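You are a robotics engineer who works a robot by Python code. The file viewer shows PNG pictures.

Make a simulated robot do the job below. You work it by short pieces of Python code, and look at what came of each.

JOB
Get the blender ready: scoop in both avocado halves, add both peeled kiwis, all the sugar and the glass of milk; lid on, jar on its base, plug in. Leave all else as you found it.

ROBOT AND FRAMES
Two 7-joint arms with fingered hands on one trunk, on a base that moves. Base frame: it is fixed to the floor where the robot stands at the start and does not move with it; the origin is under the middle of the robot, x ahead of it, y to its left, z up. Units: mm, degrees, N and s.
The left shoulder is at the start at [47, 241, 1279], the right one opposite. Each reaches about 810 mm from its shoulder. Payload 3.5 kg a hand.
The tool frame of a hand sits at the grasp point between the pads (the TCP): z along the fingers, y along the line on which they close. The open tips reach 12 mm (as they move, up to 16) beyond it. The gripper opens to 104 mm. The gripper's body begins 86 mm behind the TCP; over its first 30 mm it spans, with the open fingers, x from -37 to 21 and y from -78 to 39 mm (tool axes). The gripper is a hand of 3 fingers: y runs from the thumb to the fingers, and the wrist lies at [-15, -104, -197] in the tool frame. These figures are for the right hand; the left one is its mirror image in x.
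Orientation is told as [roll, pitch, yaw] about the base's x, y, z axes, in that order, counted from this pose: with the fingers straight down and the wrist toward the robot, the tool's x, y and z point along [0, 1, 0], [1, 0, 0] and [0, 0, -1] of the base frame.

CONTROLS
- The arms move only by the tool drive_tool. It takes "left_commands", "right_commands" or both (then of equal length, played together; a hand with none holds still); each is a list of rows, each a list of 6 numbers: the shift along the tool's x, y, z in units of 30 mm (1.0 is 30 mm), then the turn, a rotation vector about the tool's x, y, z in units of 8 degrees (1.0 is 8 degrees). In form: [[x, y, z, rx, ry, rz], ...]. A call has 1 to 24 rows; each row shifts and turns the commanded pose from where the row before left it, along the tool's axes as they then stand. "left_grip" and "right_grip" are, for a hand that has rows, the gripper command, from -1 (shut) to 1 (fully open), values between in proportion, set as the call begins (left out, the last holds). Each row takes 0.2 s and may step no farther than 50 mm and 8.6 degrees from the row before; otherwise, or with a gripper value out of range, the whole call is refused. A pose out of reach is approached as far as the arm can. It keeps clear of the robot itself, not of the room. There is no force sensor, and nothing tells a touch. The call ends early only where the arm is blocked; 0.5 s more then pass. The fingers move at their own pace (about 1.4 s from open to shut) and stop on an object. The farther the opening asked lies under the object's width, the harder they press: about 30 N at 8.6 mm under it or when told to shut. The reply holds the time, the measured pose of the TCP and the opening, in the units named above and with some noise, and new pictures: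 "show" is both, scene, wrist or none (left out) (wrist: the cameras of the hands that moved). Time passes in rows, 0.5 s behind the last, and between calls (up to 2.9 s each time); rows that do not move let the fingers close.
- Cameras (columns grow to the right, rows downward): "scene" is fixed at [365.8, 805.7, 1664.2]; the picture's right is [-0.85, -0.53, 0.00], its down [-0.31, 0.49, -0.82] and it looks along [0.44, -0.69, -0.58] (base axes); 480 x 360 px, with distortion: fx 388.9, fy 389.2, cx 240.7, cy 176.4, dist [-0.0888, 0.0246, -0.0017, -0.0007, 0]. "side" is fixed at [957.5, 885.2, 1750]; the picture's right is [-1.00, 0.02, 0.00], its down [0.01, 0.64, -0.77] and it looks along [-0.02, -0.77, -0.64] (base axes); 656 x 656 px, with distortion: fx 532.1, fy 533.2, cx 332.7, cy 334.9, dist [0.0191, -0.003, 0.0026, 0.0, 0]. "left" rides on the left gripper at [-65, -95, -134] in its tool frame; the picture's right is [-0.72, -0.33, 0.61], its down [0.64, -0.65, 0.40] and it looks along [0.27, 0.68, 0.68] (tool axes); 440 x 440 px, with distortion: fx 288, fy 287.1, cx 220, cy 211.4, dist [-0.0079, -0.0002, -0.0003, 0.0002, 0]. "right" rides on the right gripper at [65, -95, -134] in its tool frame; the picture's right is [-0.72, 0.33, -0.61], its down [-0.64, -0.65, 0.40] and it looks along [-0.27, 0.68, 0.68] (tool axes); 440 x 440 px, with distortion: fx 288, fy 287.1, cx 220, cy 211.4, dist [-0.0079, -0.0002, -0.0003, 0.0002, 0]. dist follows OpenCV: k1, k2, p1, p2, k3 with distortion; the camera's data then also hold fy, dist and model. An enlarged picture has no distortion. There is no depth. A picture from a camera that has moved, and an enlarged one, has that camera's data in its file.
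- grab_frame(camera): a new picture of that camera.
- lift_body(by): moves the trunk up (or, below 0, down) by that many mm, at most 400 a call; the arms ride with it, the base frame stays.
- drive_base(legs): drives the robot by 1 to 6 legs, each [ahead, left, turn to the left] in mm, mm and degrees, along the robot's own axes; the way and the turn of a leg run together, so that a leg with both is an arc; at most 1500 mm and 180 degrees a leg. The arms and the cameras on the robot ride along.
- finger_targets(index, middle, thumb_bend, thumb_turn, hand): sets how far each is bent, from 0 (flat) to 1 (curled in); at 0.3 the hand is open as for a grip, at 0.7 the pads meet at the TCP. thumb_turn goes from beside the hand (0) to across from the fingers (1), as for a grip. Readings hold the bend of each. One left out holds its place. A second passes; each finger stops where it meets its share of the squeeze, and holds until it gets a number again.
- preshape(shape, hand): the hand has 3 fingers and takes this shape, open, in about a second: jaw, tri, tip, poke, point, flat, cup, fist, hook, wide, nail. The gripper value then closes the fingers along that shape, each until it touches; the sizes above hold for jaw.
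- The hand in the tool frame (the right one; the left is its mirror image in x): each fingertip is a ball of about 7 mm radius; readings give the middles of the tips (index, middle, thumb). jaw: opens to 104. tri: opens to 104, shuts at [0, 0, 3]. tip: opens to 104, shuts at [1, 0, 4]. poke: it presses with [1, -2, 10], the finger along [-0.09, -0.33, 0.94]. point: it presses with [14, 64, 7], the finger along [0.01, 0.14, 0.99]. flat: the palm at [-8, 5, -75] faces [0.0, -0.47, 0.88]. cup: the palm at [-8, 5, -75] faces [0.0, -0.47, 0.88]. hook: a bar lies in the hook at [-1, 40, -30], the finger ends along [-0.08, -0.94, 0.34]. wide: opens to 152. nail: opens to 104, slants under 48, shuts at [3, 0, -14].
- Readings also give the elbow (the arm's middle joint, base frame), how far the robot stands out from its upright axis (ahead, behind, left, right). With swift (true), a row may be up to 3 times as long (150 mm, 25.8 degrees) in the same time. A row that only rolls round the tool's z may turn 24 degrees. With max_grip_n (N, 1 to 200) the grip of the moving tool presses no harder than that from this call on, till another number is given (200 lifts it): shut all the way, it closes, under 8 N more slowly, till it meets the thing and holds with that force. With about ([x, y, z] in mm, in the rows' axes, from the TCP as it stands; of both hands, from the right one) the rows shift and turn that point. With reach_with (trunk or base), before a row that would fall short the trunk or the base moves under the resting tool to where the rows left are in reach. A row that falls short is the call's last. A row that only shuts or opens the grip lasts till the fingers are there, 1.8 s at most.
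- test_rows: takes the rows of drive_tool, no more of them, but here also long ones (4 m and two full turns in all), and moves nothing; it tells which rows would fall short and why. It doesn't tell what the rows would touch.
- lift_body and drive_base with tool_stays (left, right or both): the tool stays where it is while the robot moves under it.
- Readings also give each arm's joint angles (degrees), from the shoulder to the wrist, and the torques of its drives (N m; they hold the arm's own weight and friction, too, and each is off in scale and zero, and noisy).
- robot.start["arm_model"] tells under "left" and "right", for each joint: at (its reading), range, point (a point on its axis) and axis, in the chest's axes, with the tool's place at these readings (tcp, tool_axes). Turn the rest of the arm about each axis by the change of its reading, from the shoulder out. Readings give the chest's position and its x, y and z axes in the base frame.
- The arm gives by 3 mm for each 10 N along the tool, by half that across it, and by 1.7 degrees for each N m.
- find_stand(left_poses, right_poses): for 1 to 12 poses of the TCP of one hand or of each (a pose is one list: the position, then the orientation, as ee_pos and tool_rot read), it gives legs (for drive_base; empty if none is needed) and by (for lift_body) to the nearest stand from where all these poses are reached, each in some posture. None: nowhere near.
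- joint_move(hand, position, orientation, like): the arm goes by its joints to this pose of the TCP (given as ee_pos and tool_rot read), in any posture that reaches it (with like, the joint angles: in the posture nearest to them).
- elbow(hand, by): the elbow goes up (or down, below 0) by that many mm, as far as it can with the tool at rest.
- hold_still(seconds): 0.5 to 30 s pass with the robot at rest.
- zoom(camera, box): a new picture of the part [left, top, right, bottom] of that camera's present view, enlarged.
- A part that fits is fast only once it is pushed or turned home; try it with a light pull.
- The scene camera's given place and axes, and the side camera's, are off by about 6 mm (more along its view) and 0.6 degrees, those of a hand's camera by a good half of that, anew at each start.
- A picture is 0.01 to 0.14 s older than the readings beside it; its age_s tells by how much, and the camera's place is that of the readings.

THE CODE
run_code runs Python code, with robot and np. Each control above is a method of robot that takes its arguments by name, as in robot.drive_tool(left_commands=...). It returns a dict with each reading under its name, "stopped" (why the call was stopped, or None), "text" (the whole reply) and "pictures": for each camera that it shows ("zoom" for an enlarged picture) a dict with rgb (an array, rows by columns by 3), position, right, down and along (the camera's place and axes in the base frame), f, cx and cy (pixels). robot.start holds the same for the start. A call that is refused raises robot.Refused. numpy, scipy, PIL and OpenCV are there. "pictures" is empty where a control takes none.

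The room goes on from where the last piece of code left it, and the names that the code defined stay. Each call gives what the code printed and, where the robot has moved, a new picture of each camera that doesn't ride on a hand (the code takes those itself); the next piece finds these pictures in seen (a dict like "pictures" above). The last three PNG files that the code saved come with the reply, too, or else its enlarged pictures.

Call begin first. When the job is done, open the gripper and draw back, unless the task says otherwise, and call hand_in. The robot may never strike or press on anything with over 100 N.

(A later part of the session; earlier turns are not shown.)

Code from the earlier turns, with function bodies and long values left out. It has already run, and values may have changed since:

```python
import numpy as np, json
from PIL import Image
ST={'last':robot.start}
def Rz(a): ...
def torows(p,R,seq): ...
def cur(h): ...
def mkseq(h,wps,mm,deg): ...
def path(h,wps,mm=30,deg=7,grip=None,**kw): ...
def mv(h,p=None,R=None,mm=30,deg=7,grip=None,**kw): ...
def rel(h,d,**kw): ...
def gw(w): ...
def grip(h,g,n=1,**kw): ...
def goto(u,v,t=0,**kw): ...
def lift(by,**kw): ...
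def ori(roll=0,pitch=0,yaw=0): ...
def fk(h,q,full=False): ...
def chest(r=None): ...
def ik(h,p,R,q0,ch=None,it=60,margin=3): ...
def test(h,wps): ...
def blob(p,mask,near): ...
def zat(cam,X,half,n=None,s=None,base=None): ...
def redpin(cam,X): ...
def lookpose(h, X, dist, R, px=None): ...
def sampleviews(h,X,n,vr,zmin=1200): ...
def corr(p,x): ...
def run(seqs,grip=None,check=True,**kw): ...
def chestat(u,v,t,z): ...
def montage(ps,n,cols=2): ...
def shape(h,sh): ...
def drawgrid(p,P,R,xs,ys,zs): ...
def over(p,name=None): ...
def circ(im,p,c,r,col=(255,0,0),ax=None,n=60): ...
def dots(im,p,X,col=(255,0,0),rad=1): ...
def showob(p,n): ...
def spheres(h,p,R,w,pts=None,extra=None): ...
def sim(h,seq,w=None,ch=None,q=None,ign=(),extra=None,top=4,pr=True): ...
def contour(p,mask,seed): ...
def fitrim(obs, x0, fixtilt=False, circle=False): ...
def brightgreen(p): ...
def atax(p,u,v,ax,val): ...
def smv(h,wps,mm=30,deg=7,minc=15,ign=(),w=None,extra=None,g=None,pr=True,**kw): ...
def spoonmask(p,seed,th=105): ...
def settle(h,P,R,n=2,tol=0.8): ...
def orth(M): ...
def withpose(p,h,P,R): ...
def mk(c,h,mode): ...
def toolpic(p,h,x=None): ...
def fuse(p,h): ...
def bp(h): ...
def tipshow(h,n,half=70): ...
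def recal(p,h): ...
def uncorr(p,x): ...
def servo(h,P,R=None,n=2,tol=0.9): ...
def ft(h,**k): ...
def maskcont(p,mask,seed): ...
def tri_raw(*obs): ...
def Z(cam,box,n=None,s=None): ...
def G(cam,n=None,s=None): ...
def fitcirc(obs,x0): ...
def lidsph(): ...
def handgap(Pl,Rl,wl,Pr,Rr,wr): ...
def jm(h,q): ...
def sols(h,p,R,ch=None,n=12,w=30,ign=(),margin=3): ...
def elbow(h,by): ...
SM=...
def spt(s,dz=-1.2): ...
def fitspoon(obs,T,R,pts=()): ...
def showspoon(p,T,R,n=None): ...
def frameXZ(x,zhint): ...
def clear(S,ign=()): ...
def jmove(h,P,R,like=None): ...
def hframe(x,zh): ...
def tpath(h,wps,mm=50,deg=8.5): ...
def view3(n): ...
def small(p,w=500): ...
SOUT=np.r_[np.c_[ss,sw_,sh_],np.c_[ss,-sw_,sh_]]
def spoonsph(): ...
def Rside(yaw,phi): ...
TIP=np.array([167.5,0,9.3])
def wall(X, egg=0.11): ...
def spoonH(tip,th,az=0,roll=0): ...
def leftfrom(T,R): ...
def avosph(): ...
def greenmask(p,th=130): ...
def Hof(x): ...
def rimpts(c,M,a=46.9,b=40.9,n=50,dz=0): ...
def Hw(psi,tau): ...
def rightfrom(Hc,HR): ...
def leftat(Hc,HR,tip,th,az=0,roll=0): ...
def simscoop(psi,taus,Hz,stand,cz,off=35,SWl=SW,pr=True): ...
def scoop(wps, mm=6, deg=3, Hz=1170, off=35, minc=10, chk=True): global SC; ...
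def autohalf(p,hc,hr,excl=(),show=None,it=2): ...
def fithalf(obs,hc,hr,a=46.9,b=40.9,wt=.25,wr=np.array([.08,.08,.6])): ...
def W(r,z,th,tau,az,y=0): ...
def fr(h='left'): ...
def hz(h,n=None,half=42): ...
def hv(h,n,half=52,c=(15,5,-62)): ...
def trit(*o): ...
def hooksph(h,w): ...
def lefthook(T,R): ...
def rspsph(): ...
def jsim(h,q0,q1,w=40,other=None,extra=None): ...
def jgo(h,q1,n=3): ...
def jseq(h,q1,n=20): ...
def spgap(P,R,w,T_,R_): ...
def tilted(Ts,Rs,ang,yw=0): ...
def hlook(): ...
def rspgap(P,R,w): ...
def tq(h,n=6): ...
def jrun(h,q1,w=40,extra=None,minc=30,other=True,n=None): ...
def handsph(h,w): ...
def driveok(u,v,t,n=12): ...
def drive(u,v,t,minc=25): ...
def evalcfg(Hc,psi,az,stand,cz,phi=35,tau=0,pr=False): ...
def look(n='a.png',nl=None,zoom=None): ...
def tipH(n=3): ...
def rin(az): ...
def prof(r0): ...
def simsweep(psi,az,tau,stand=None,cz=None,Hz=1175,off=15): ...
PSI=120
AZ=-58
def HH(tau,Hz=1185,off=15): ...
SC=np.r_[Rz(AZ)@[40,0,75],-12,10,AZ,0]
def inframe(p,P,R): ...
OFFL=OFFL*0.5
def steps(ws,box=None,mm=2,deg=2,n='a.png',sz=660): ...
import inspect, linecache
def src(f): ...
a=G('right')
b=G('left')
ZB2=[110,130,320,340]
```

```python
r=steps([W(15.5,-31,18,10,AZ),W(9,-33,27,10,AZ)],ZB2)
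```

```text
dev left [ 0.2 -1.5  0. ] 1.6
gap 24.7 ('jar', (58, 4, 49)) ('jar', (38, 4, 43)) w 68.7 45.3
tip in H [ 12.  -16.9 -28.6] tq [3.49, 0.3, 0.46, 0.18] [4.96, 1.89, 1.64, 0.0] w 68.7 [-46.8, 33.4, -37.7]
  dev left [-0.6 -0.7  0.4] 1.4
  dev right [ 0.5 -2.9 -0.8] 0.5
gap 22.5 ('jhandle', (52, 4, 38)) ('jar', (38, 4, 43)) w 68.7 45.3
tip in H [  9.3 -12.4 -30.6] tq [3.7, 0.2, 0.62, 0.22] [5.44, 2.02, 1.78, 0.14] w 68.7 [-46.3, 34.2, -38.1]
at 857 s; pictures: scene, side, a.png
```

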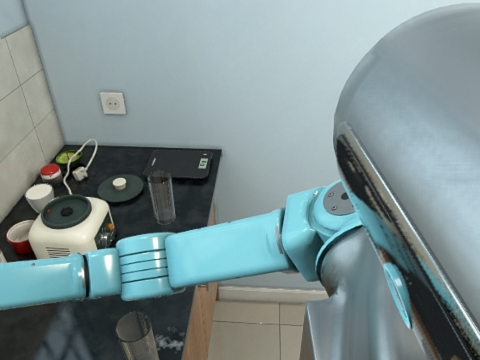

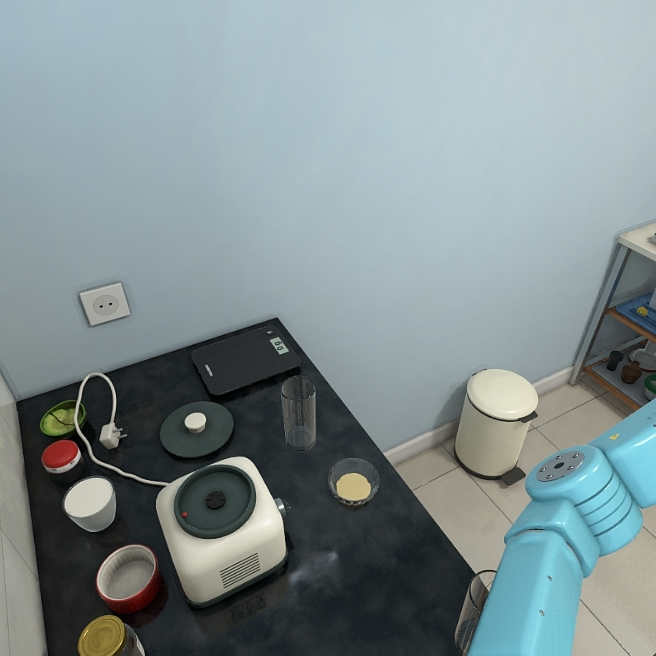

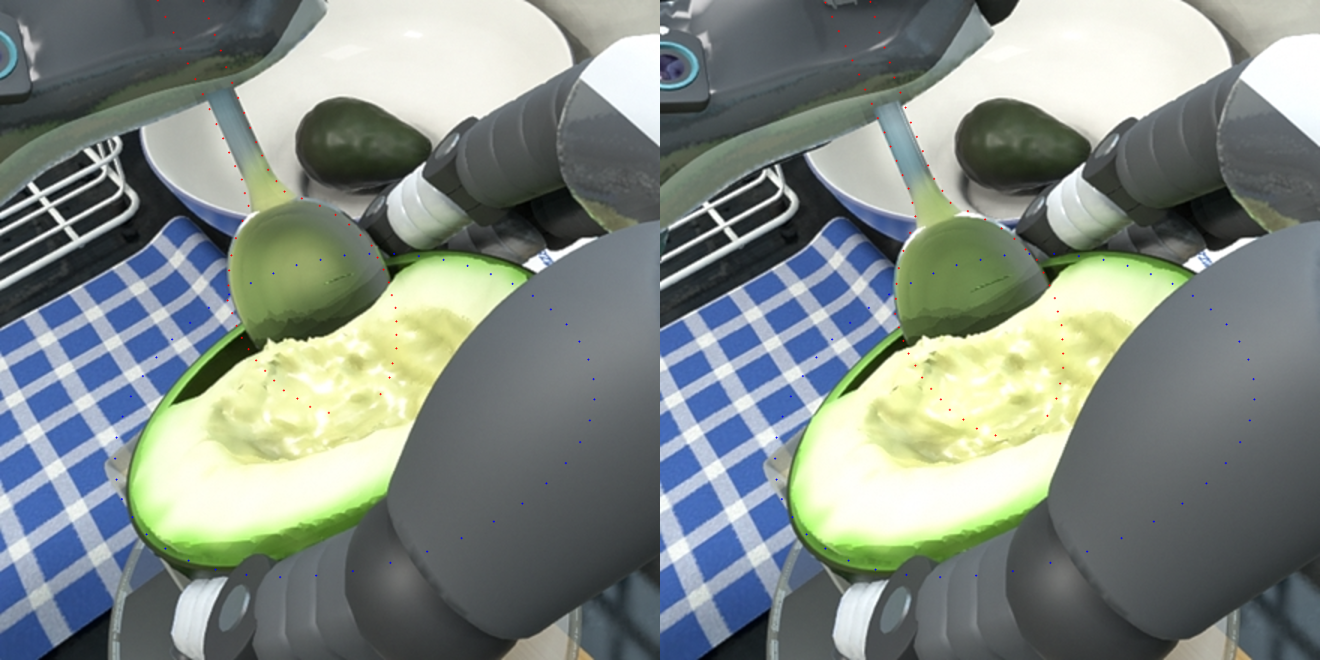

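```python
r=steps([W(2,-33.5,34,10,AZ),W(-5,-33,41,10,AZ)],ZB2)
```

```text
dev left [-0.2  0.5  0.8] 1.4
gap 19.0 ('jhandle', (44, 3, 38)) ('jar', (38, 3, 43)) w 68.2 41.0
tip in H [  6.3  -6.4 -31.5] tq [4.08, 0.19, 0.88, 0.22] [4.73, 1.67, 1.99, 0.09] w 68.2 [-45.0, 27.4, -38.9]
  dev left [-0.3  2.   1.2] 1.5
gap 15.5 ('jhandle', (36, 3, 38)) ('jar', (38, 3, 43)) w 68.3 41.1
tip in H [  2.6  -2.1 -31.5] tq [4.22, 0.05, 0.81, 0.26] [4.34, 1.72, 2.03, 0.13] w 68.3 [-45.0, 27.4, -38.9]
at 859 s; pictures: scene, side, a.png
```

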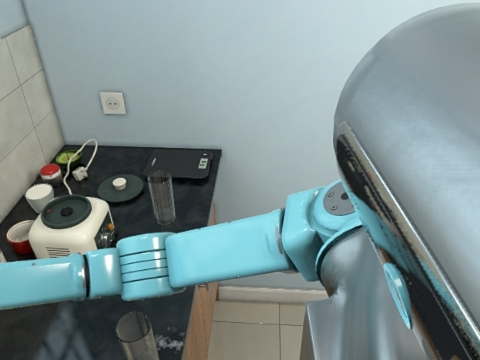

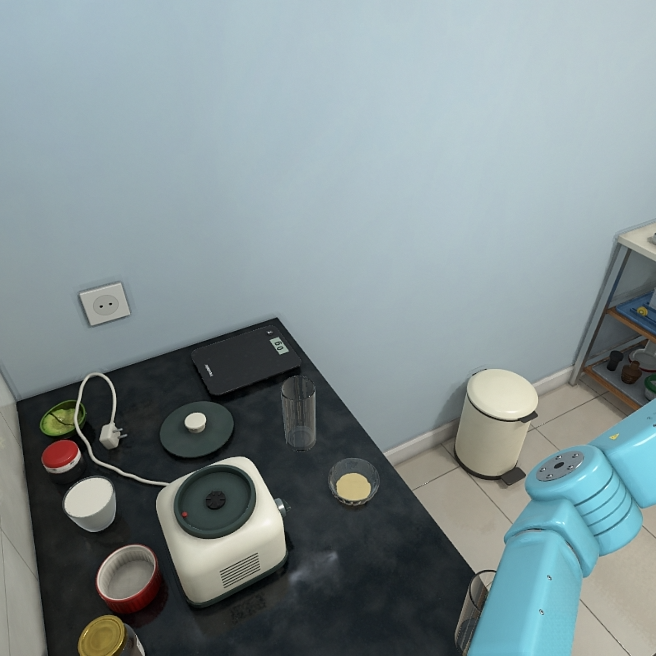

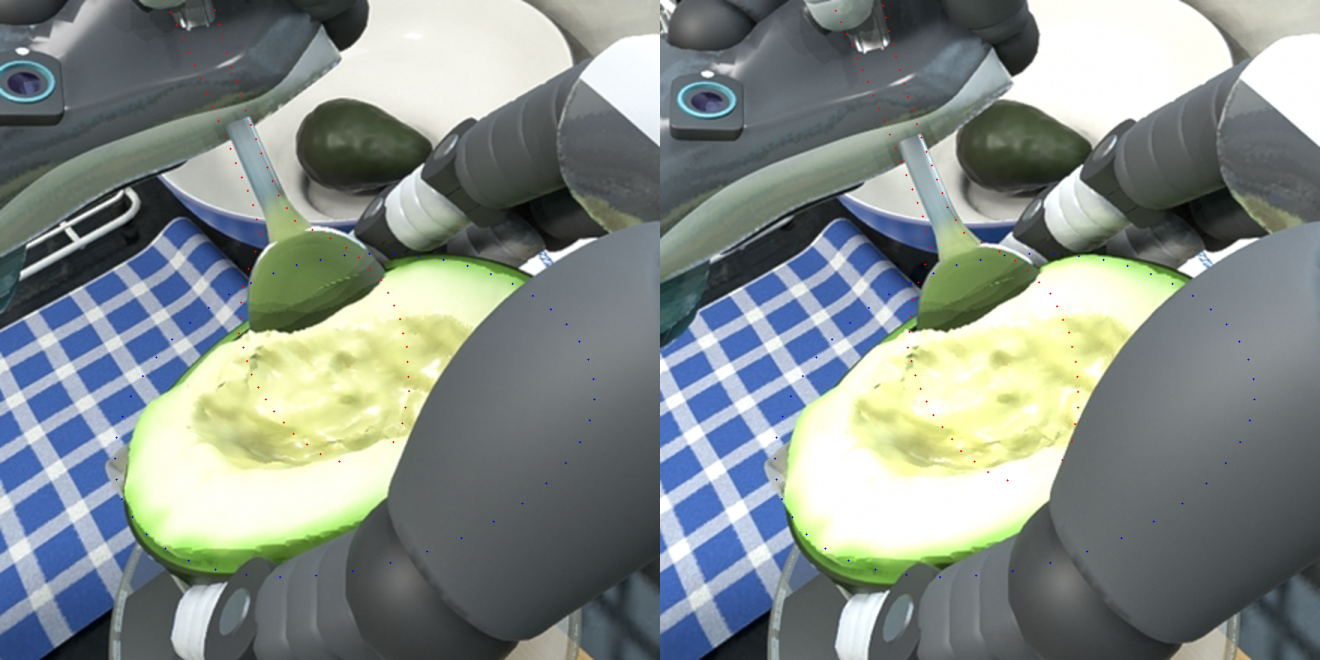

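```python
r=look('a.png','b.png',[60,40,360,340]); fr('left')
```

```text
tip in H [  2.6  -2.1 -31.5] tq [4.22, 0.05, 0.81, 0.26] [4.34, 1.72, 2.03, 0.13] w 68.3 [-45.0, 27.4, -38.9]
41.1 [[-8.4, -4.2, -66.5], [10.1, -4.7, -70.3], [-45.0, 27.4, -38.9]] [1.0, 1.0, 0.92, 0.21]
at 859 s; pictures: a.png, b.png
```

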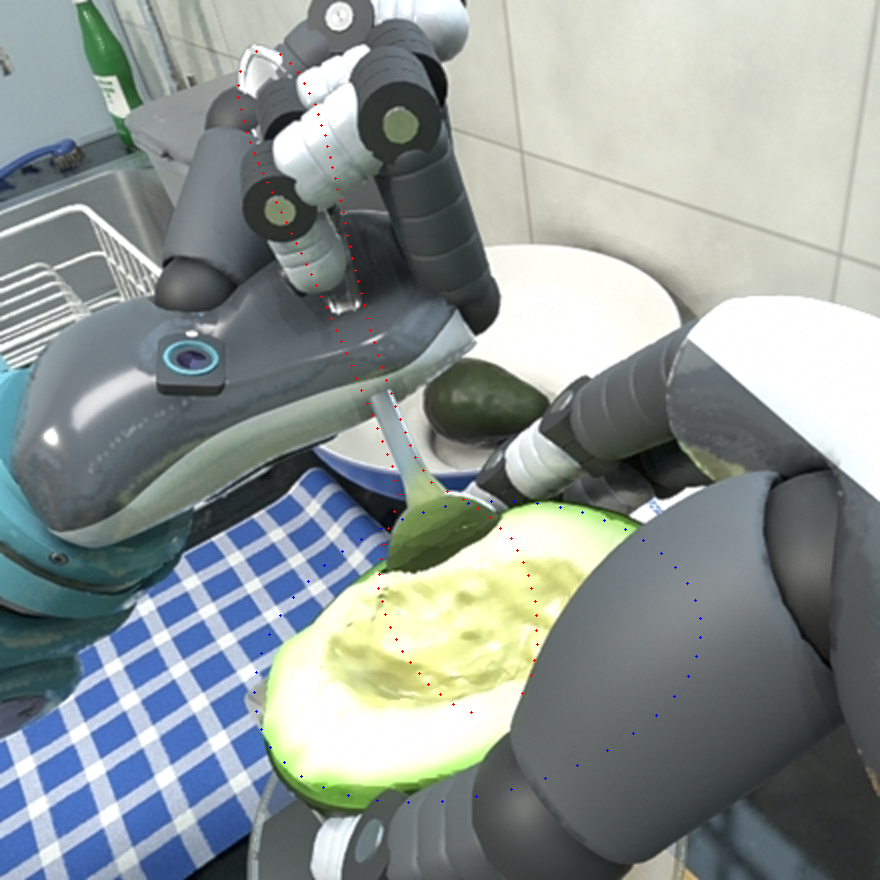

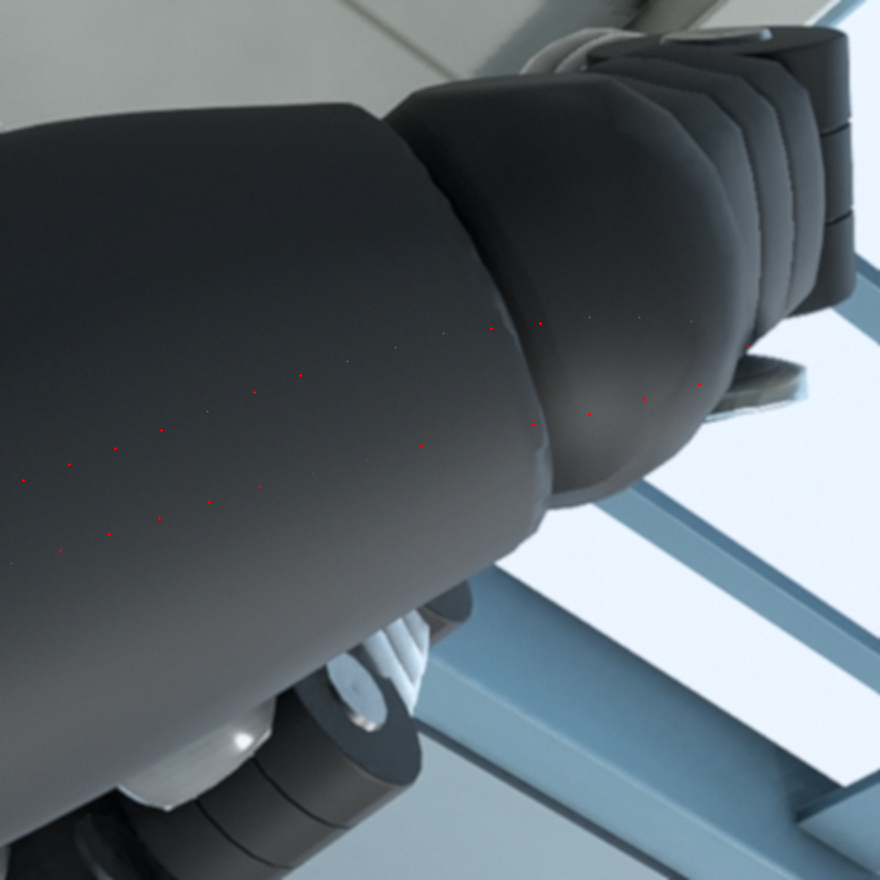

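```python
r=steps([W(-12,-31,46,10,AZ),W(-19,-28,51,10,AZ)],[90,130,320,360])
```

```text
dev left [ 0.1  0.9 -0.4] 1.7
gap 11.6 ('jhandle', (33, 3, 38)) ('jar', (38, 3, 43)) w 68.3 38.9
tip in H [ -2.    2.9 -31.9] tq [4.68, 0.05, 0.68, 0.34] [4.42, 1.83, 2.26, 0.12] w 68.3 [-43.8, 24.8, -39.4]
7.3 [('jhandle', (31, 3, 38)), ('jar', (45, 3, 38)), ('spout', (58, 0, 49)), ('counter', (175, 3, 54))] [('jar', (38, 3, 43)), ('spout', (40, 0, 43)), ('jhandle', (82, 0, 41)), ('glassA', (127, 3, 52))] 0.18526228706793707 0.018080660129371984
Traceback (most recent call last):
  File "code217", line 1, in <module>
    r=steps([W(-12,-31,46,10,AZ),W(-19,-28,51,10,AZ)],[90,130,320,360])
  File "code210", line 4, in steps
    scoop([w_],mm=mm,deg=deg); r=look('t.png',None,box or ZB); ims.append(small(np.asarray(Image.open('t.png')),sz))
    ~~~~~^^^^^^^^^^^^^^^^^^^^
  File "code115", line 15, in scoop
    if chk and (g<8 or b1[0][1][0]<minc or b2[0][1][0]<minc or max(e1,e2)>2): print(g,b1,b2,e1,e2); raise RuntimeError('close')
                                                                                                    ^^^^^^^^^^^^^^^^^^^^^^^^^^^
RuntimeError: close
at 860 s; pictures: scene, side, t.png
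```

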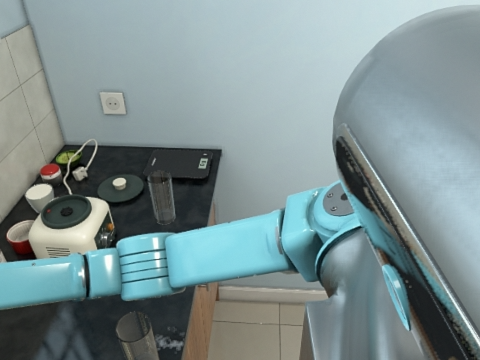

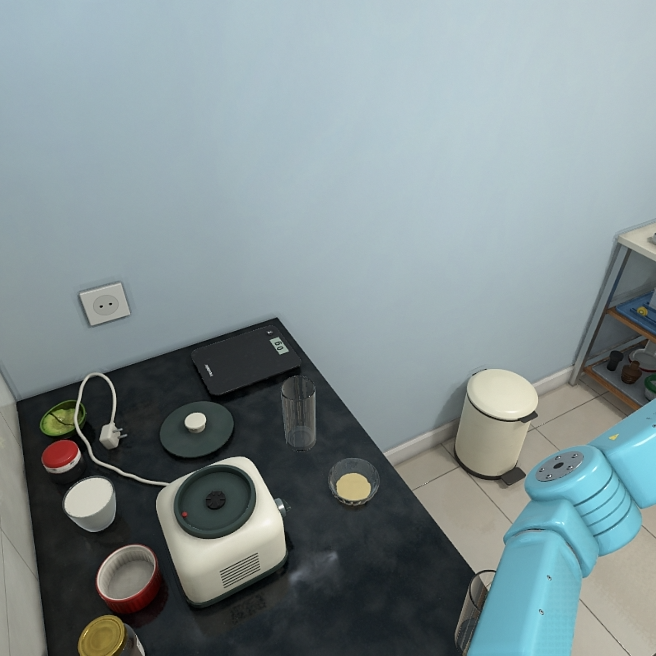

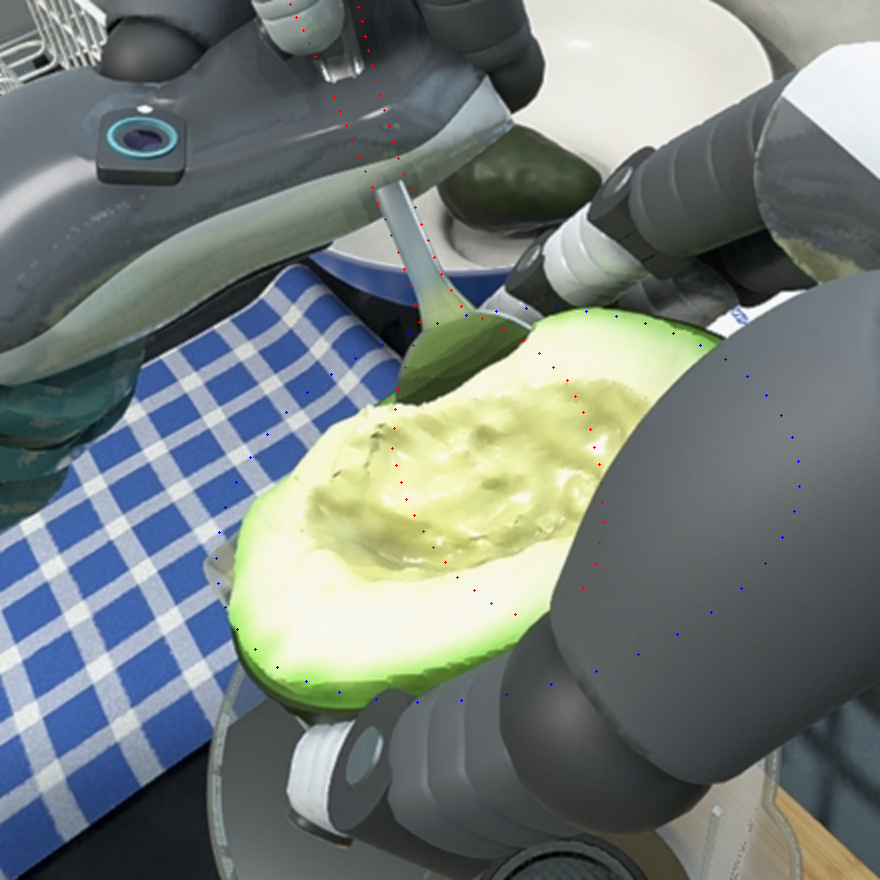

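```python
ZB3=[90,120,330,360]
r=steps([W(-13,-23,47,10,AZ),W(-14,-15,49,10,AZ)],ZB3)
```

```text
dev left [ 1.3 -0.3 -1. ] 1.8
gap 12.4 ('jhandle', (34, 0, 38)) ('jar', (38, 4, 43)) w 68.3 37.3
tip in H [ -3.5   4.8 -27.4] tq [5.99, 0.23, 1.07, 0.39] [3.11, 0.9, 1.79, 0.1] w 68.3 [-45.0, 21.5, -40.7]
  dev left [ 0.5  1.6 -3.3] 2.1
  dev right [-0.2 -0.6  4.5] 0.2
gap 16.6 ('jhandle', (40, 0, 38)) ('jar', (38, 4, 43)) w 68.1 37.1
tip in H [ -2.2   5.5 -25.2] tq [7.11, 0.56, 1.68, 0.66] [1.42, 0.13, 1.36, -0.08] w 68.1 [-44.9, 20.9, -39.8]
at 863 s; pictures: scene, side, a.png
```

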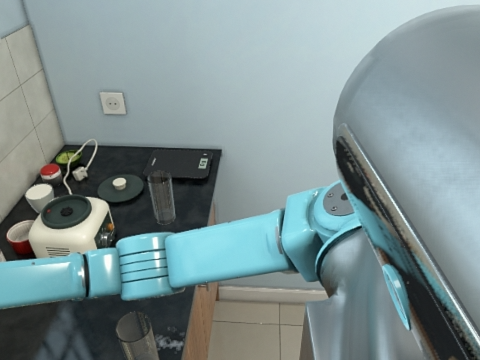

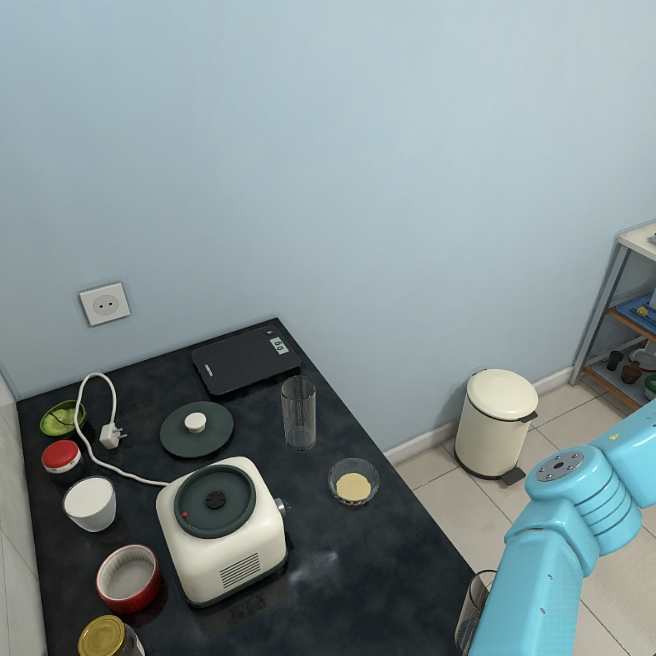

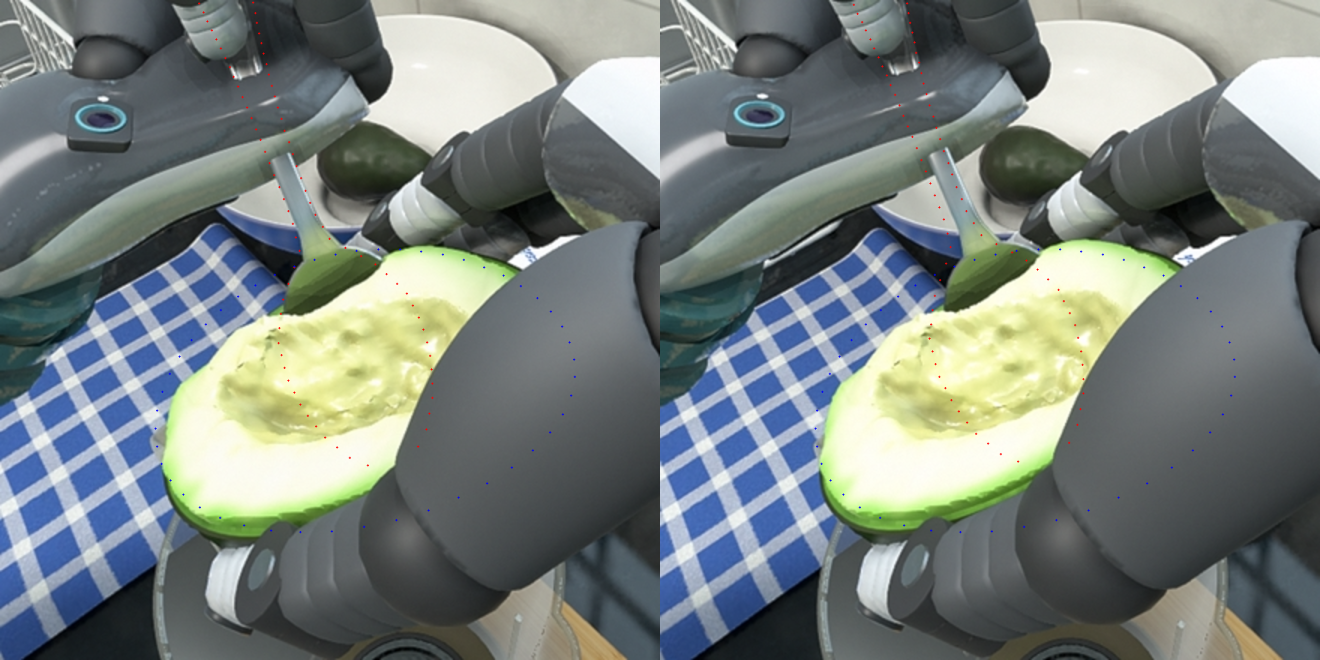

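```python
scoop([W(-13,-24,48,10,AZ)],mm=2,deg=2)
r=look('a.png','b.png',[130,200,290,360]); fr('left'); fr('right')
pa=Z('right',[100,30,300,260]); showspoon(pa,r[2],r[3],'c.png')
```

```text
dev left [ 0.3  1.1 -0.7] 1.4
gap 15.2 ('jhandle', (37, 4, 38)) ('jar', (38, 4, 43)) w 68.2 36.8
tip in H [ -2.8   6.  -26.7] tq [5.14, 0.21, 0.9, 0.33] [3.7, 1.12, 1.88, 0.14] w 68.2 [-45.4, 20.2, -41.0]
36.8 [[-6.4, -5.1, -64.5], [10.1, -4.7, -70.3], [-45.4, 20.2, -41.0]] [1.0, 1.0, 1.0, 0.32]
68.2 [[5.0, 40.8, 5.4], [-10.9, 38.2, 4.3], [-0.7, -42.7, 2.8]] [0.43, 0.46, 0.44, 1.0]
at 864 s; pictures: scene, side, a.png, b.png, c.png
```

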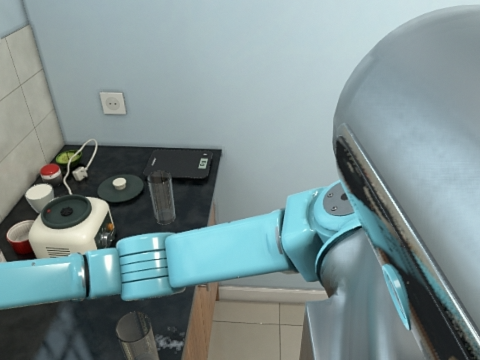

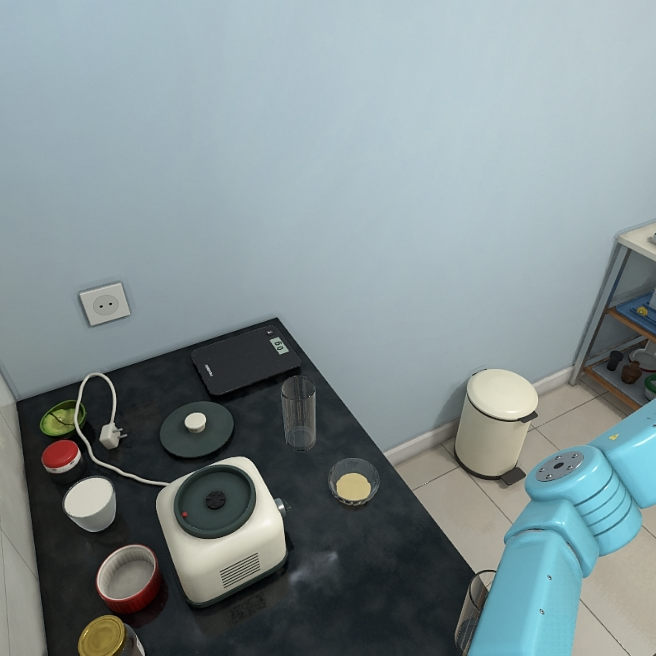

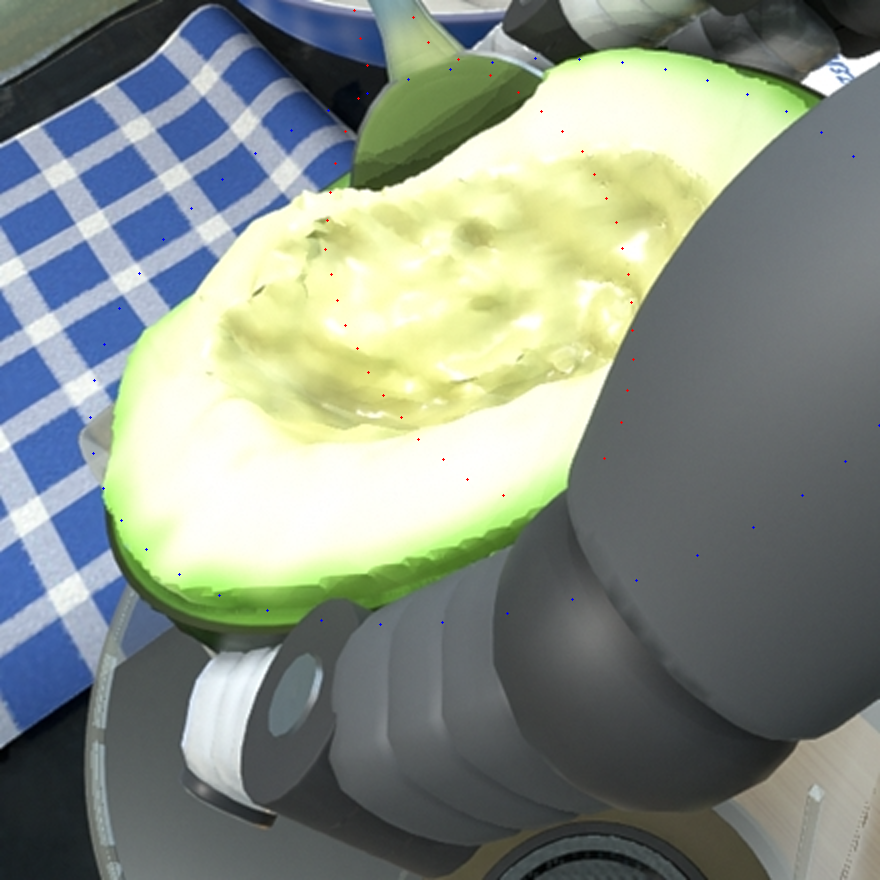

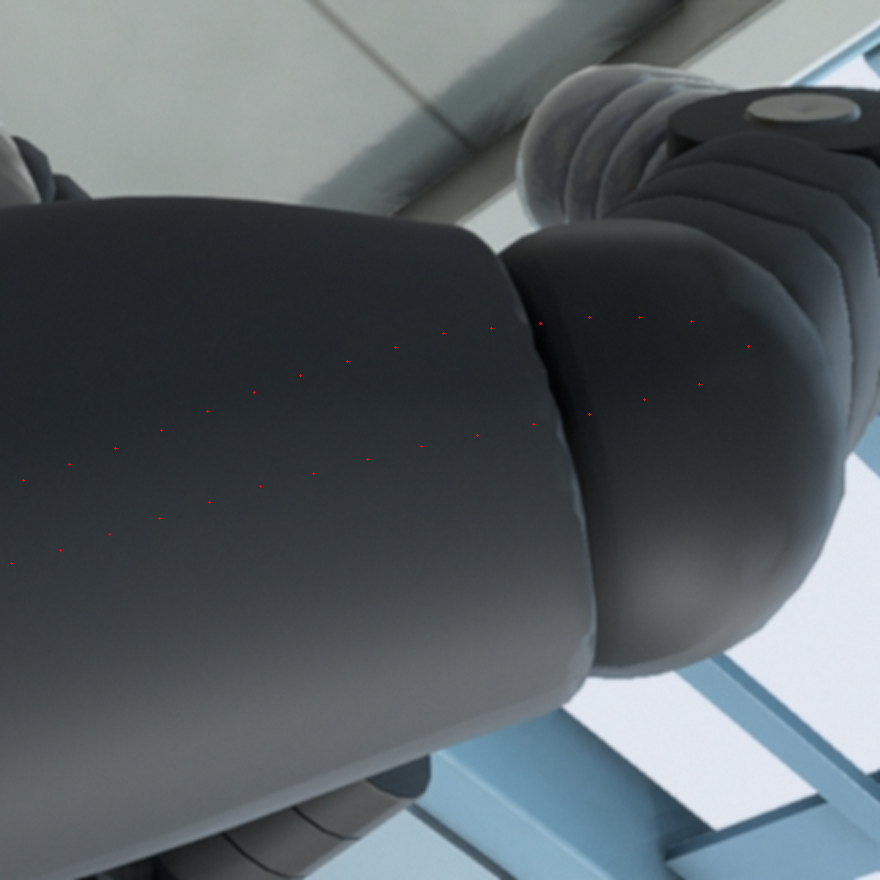

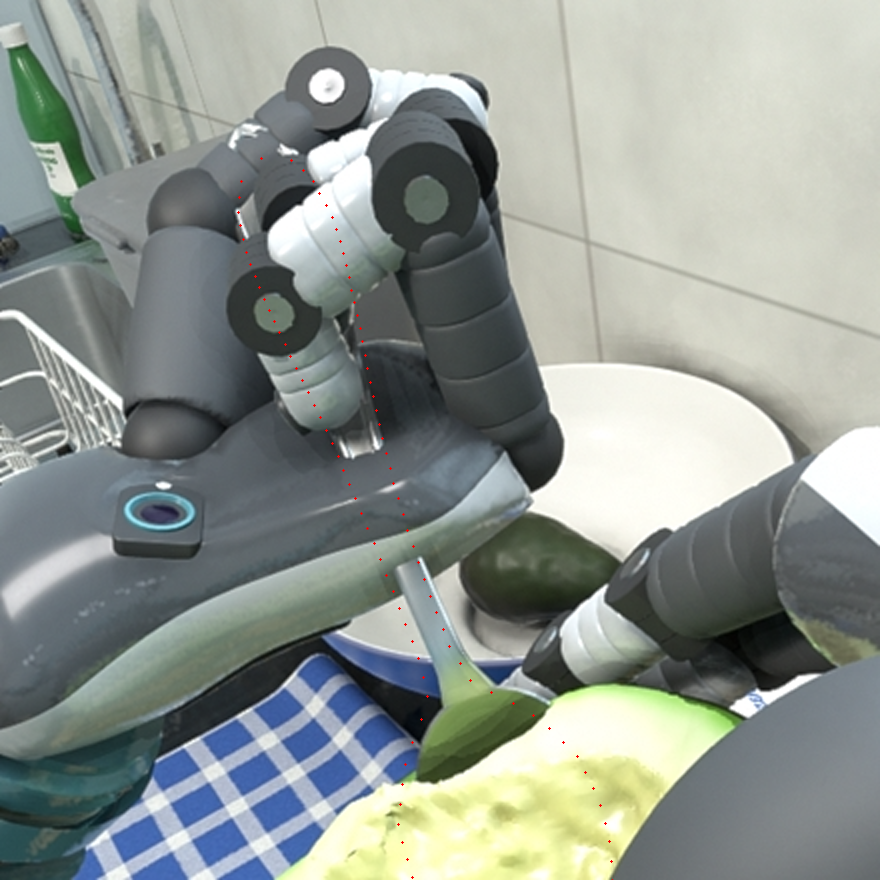

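```python
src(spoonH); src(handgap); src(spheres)
Hc,HR=HH(10); Pr,Rr=rightfrom(Hc,HR)
for az in (-58,-45,-30,-15,0,20):
    row=[]
    for r_,z_,th in ((-13,-26,48),(-20,-24,55),(-24,-18,65),(-24,-10,75),(-24,0,85)):
        l=leftat(Hc,HR,Rz(az)@[r_,0,z_],th,az)
        seq=mkseq('left',[l],10,4)
        e,b,_=sim('left',seq,w=0,extra=spoonsph(),pr=False)
        row.append((round(handgap(*l,0,Pr,Rr,70)[0]),b[0][0],b[0][1][0],round(e)))
    print(az,row)
print(SM.shape if hasattr(SM,'shape') else SM, TIP, SOUT[::6].round(1))
```

```text
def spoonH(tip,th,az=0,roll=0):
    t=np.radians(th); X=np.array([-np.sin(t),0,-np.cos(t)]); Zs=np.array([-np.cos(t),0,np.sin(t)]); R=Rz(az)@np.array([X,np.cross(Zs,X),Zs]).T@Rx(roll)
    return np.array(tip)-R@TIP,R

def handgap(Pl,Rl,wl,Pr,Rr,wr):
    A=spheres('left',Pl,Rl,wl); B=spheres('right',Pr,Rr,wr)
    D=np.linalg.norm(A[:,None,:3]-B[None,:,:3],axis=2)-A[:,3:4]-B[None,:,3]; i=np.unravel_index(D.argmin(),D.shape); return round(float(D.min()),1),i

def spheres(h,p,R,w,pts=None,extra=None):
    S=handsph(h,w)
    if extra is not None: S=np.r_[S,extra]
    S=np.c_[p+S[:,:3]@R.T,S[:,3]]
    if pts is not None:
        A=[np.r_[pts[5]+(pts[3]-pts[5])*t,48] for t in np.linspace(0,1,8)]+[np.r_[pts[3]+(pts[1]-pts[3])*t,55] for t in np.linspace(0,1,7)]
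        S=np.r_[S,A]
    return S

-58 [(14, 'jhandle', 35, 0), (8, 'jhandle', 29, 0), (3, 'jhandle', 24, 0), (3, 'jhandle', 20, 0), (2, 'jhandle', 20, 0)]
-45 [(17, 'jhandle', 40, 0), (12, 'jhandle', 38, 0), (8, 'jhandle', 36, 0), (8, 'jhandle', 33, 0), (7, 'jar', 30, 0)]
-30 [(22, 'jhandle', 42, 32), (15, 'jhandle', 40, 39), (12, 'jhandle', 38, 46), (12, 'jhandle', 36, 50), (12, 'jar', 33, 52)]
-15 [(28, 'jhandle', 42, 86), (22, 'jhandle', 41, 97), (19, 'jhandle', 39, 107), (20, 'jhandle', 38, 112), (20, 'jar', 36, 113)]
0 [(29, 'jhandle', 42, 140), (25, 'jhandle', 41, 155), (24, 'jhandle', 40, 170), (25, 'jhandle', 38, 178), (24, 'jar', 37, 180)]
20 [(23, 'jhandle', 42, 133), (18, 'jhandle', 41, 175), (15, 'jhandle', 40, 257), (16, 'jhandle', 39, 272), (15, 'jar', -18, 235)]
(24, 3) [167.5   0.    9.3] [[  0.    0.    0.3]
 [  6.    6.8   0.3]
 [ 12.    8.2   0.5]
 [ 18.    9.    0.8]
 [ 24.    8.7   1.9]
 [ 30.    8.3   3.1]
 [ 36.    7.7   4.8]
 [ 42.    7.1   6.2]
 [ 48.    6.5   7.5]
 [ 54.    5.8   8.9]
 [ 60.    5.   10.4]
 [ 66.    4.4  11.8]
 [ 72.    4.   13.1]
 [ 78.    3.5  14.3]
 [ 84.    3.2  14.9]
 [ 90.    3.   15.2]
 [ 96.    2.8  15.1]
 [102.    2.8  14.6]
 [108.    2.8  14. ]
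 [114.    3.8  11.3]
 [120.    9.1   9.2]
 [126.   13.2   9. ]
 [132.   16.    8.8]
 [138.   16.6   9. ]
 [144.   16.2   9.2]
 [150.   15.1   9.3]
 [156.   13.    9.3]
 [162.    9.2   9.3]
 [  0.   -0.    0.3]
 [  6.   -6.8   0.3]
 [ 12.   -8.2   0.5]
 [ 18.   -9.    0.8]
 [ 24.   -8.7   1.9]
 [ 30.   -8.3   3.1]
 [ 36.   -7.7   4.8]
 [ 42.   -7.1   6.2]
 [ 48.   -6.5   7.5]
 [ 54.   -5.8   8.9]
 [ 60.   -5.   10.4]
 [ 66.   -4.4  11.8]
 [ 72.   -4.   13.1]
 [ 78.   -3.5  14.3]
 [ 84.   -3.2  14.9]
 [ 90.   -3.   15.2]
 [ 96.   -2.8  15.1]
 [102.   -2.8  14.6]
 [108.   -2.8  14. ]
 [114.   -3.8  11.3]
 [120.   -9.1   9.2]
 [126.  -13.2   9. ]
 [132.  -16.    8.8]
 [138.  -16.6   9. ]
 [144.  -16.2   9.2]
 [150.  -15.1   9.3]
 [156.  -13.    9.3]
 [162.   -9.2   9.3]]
at 864 s; pictures: none, as the robot has not moved
```

```python
def HH2(psi,tau,Hz=1170,off=35): return np.array([299,1172,Hz])-Rz(psi)@[off,0,0],Hw(psi,tau)
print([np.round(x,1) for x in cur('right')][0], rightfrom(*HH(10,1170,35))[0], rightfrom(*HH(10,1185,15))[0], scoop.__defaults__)
for psi in (120,105,90,75,62):
  for tau in (10,):
    az=62-psi
    Hc,HR=HH2(psi,tau,1185,15); Pr,Rr=rightfrom(Hc,HR)
    e2,b2,_=sim('right',mkseq('right',[(Pr,Rr)],10,4),w=75,extra=avosph(),pr=False)
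    row=[]
    for r_,z_,th in ((-13,-26,48),(-20,-24,55),(-24,-18,65),(-24,0,85)):
        l=leftat(Hc,HR,Rz(az)@[r_,0,z_],th,az)
        e,b,_=sim('left',mkseq('left',[l],10,4),w=0,extra=spoonsph(),pr=False)
        row.append((round(handgap(*l,0,Pr,Rr,70)[0]),b[0][0],b[0][1][0],round(e)))
    print(psi,az,'R',round(e2),b2[:2],row)
```

```text
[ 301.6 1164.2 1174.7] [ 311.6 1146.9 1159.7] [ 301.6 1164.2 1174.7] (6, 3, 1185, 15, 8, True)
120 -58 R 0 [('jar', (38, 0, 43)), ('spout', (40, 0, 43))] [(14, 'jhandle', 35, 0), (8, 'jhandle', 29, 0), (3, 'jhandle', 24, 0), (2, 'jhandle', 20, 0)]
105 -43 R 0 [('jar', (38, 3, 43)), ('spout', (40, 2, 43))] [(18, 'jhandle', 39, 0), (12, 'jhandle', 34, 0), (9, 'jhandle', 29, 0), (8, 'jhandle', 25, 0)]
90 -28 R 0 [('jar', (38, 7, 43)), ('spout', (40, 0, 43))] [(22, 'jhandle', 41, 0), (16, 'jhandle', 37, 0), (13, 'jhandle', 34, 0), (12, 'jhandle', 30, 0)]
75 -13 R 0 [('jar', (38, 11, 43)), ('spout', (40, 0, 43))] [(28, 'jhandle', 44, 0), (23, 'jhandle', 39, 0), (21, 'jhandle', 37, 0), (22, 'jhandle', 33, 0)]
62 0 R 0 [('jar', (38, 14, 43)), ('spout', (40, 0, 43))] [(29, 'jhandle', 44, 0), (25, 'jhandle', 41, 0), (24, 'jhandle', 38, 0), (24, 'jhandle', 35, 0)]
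at 864 s; pictures: none, as the robot has not moved
```

```python
S2=dict(r=-13,z=-24,th=48,tau=10,az=-58,psi=120,roll=0,y=0,Hz=1185,off=15)
def s2pose(s):
    Hc,HR=HH2(s['psi'],s['tau'],s['Hz'],s['off']); P,R=leftat(Hc,HR,Rz(s['az'])@[s['r'],s['y'],s['z']],s['th'],s['az'],s['roll'])
    return (P+OFFL,R),rightfrom(Hc,HR)
def sc2(mm=2,deg=2,gmin=6,minc=10,dry=False,**kw):
    global S2
    s1=dict(S2); s1.update(kw)
    n=int(max(1,np.ceil(np.linalg.norm([s1[k]-S2[k] for k in('r','z','y','Hz','off')])/mm),np.ceil(max(abs(s1[k]-S2[k]) for k in('th','tau','az','psi','roll'))/deg)))
    L=[];Rq=[]
    for i in range(1,n+1):
        s={k:S2[k]+(s1[k]-S2[k])*i/n for k in S2}; l,r_=s2pose(s); L.append(l); Rq.append(r_)
    g=min(handgap(*l,0,*r_,72)[0] for l,r_ in zip(L,Rq))
    e1,b1,_=sim('left',L,w=0,extra=spoonsph(),pr=False); e2,b2,_=sim('right',Rq,w=72,extra=avosph(),pr=False)
    if dry or g<gmin or b1[0][1][0]<minc or b2[0][1][0]<minc or max(e1,e2)>2:
        print('gap',g,b1[:2],b2[:2],round(e1,1),round(e2,1))
        if dry: return
        raise RuntimeError('close')
    run({'left':L,'right':Rq}); S2=s1; print('gap',g,b1[0],b2[0],'w',ST['last']['right_gripper_width'],ST['last']['left_gripper_width'])
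def st2(ws,box,n='a.png',sz=660,**k):
    ims=[]
    for w_ in ws:
        sc2(**w_,**k); r=look('t.png',None,box); ims.append(small(np.asarray(Image.open('t.png')),sz))
    import os; os.remove('t.png')
    Image.fromarray(np.hstack(ims)).save(n); return r
l,r_=s2pose(S2); print(l[0]-cur('left')[0], r_[0]-cur('right')[0])
r=st2([dict(az=-46,psi=108,z=-27,r=-14),dict(az=-34,psi=96,z=-27,r=-15)],ZB3)
```

```text
[0. 0. 0.] [0. 0. 0.]
  dev left [ 0.6  1.6 -0.5] 1.7
gap 15.9 ('jhandle', (37, 2, 38)) ('jar', (38, 5, 43)) w 68.2 36.8
tip in H [ -4.9   3.3 -28.8] tq [5.53, 0.05, 0.89, 0.36] [3.71, 0.71, 2.58, 0.25] w 68.2 [-45.4, 20.2, -41.0]
  dev left [ 0.6 -0.2  0.3] 1.3
gap 16.5 ('jhandle', (38, 0, 38)) ('jar', (38, 5, 43)) w 68.2 36.8
tip in H [ -8.6   2.3 -28. ] tq [5.05, 0.08, 1.03, 0.34] [2.84, -0.2, 2.46, 0.21] w 68.2 [-46.1, 20.8, -40.7]
at 868 s; pictures: scene, side, a.png
```

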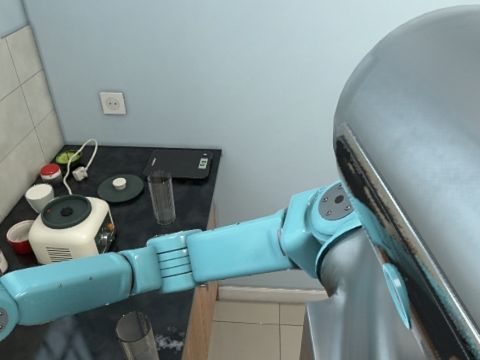

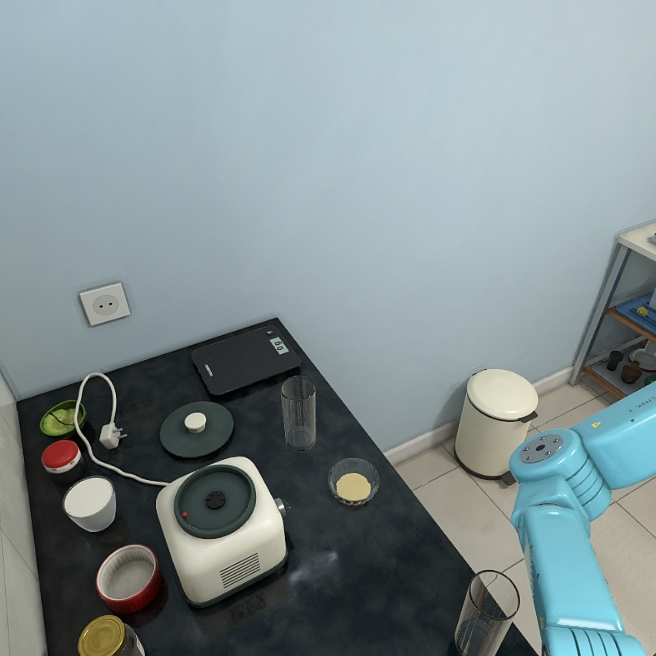

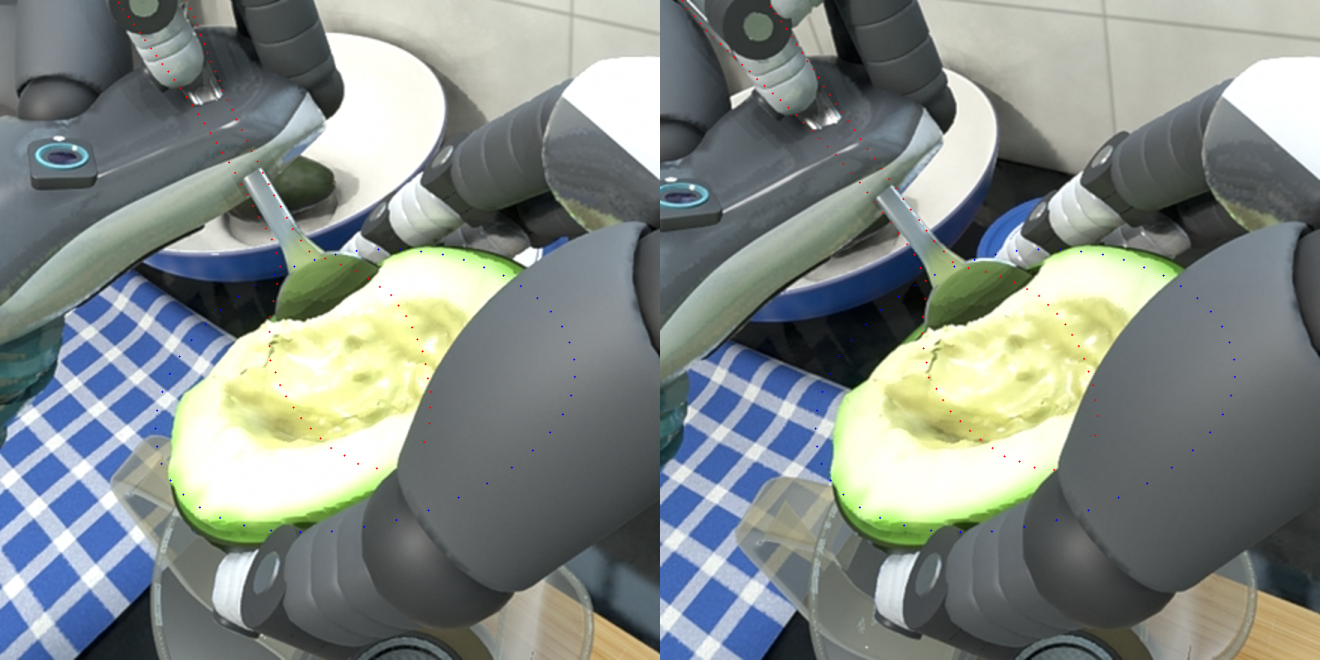

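```python
r=st2([dict(az=-56,psi=118,z=-27,r=-11,th=46),dict(az=-58,psi=120,r=0,z=-27,th=38)],ZB3)
```

```text
dev right [-1.2 -2.8  0.9] 0.4
gap 16.1 ('jhandle', (37, 10, 38)) ('jar', (38, 10, 43)) w 68.2 36.7
tip in H [ -2.1   3.9 -28.2] tq [4.83, 0.03, 0.91, 0.24] [3.82, 1.21, 1.65, 0.03] w 68.2 [-46.1, 20.8, -40.7]
gap 17.5 ('jhandle', (38, 0, 38)) ('jar', (38, 5, 43)) w 68.3 36.8
tip in H [  1.2   0.1 -29.4] tq [5.16, 0.08, 0.89, -0.04] [3.37, 0.82, 0.97, 0.0] w 68.3 [-46.1, 20.8, -40.7]
at 872 s; pictures: scene, side, a.png
```

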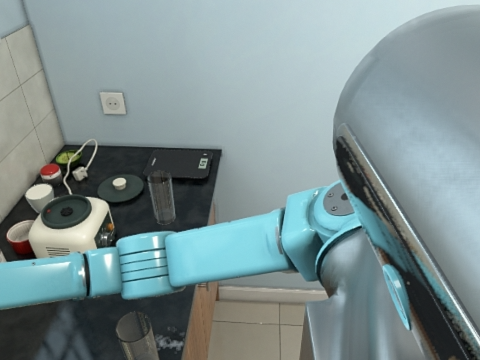

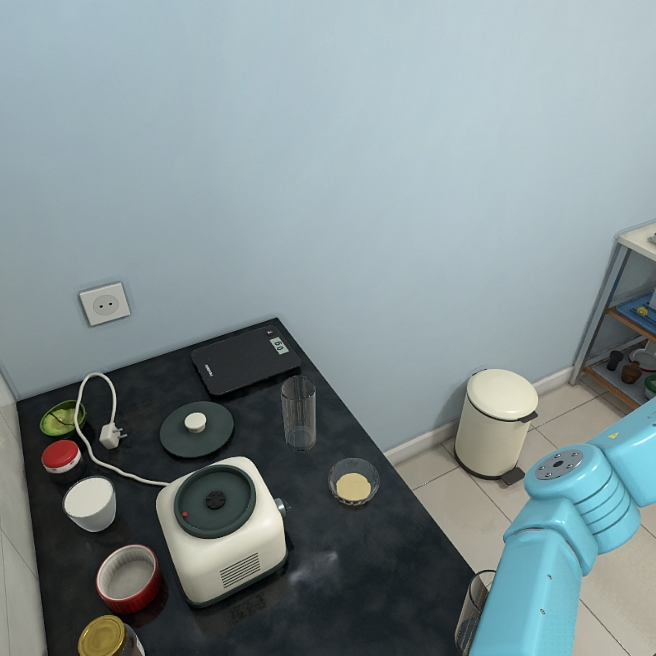

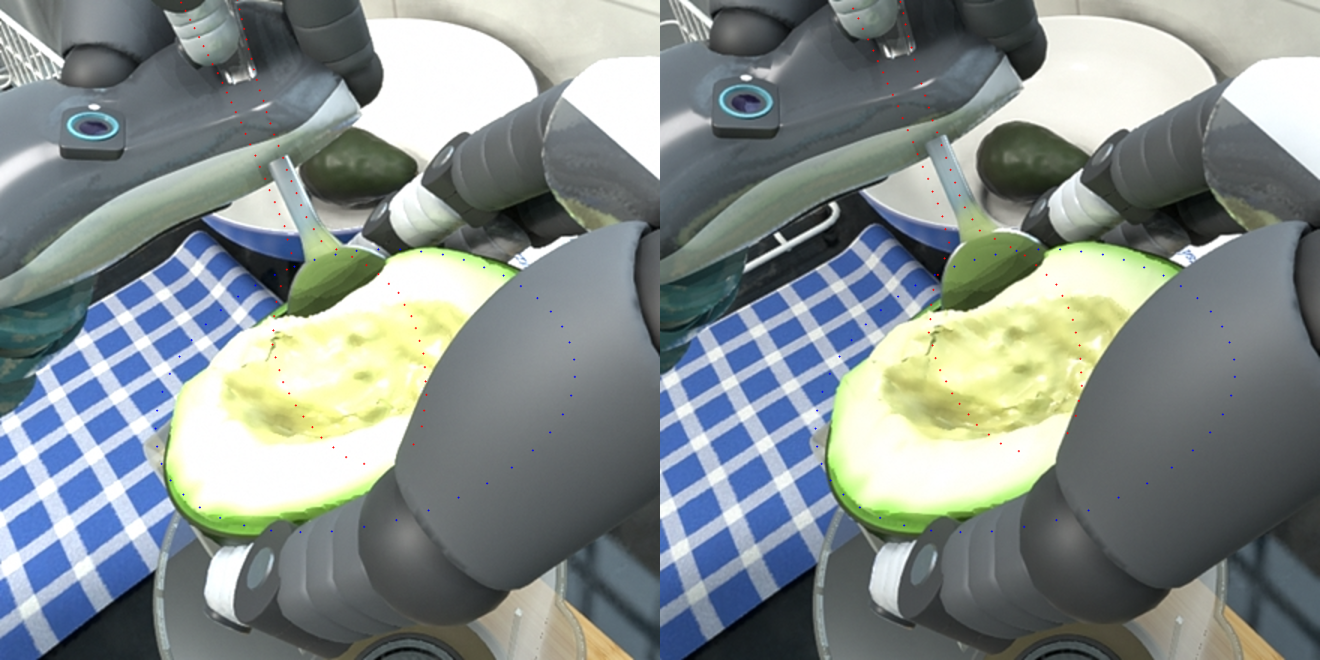

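```python
r=st2([dict(r=12,z=-22,th=26),dict(r=22,z=-12,th=14)],ZB3)
```

```text
gap 24.7 ('jhandle', (47, 0, 38)) ('jar', (38, 6, 43)) w 68.1 37.2
tip in H [  6.1  -9.5 -23. ] tq [5.27, 0.19, 0.66, -0.16] [2.33, 0.47, 0.42, 0.0] w 68.1 [-46.1, 20.8, -40.7]
gap 33.8 ('jhandle', (65, 0, 38)) ('jar', (38, 7, 43)) w 68.1 37.0
tip in H [ 12.4 -18.9 -13.2] tq [5.05, 0.07, 0.34, -0.19] [2.8, 0.69, 0.63, -0.01] w 68.1 [-46.1, 20.8, -40.7]
at 876 s; pictures: scene, side, a.png
```

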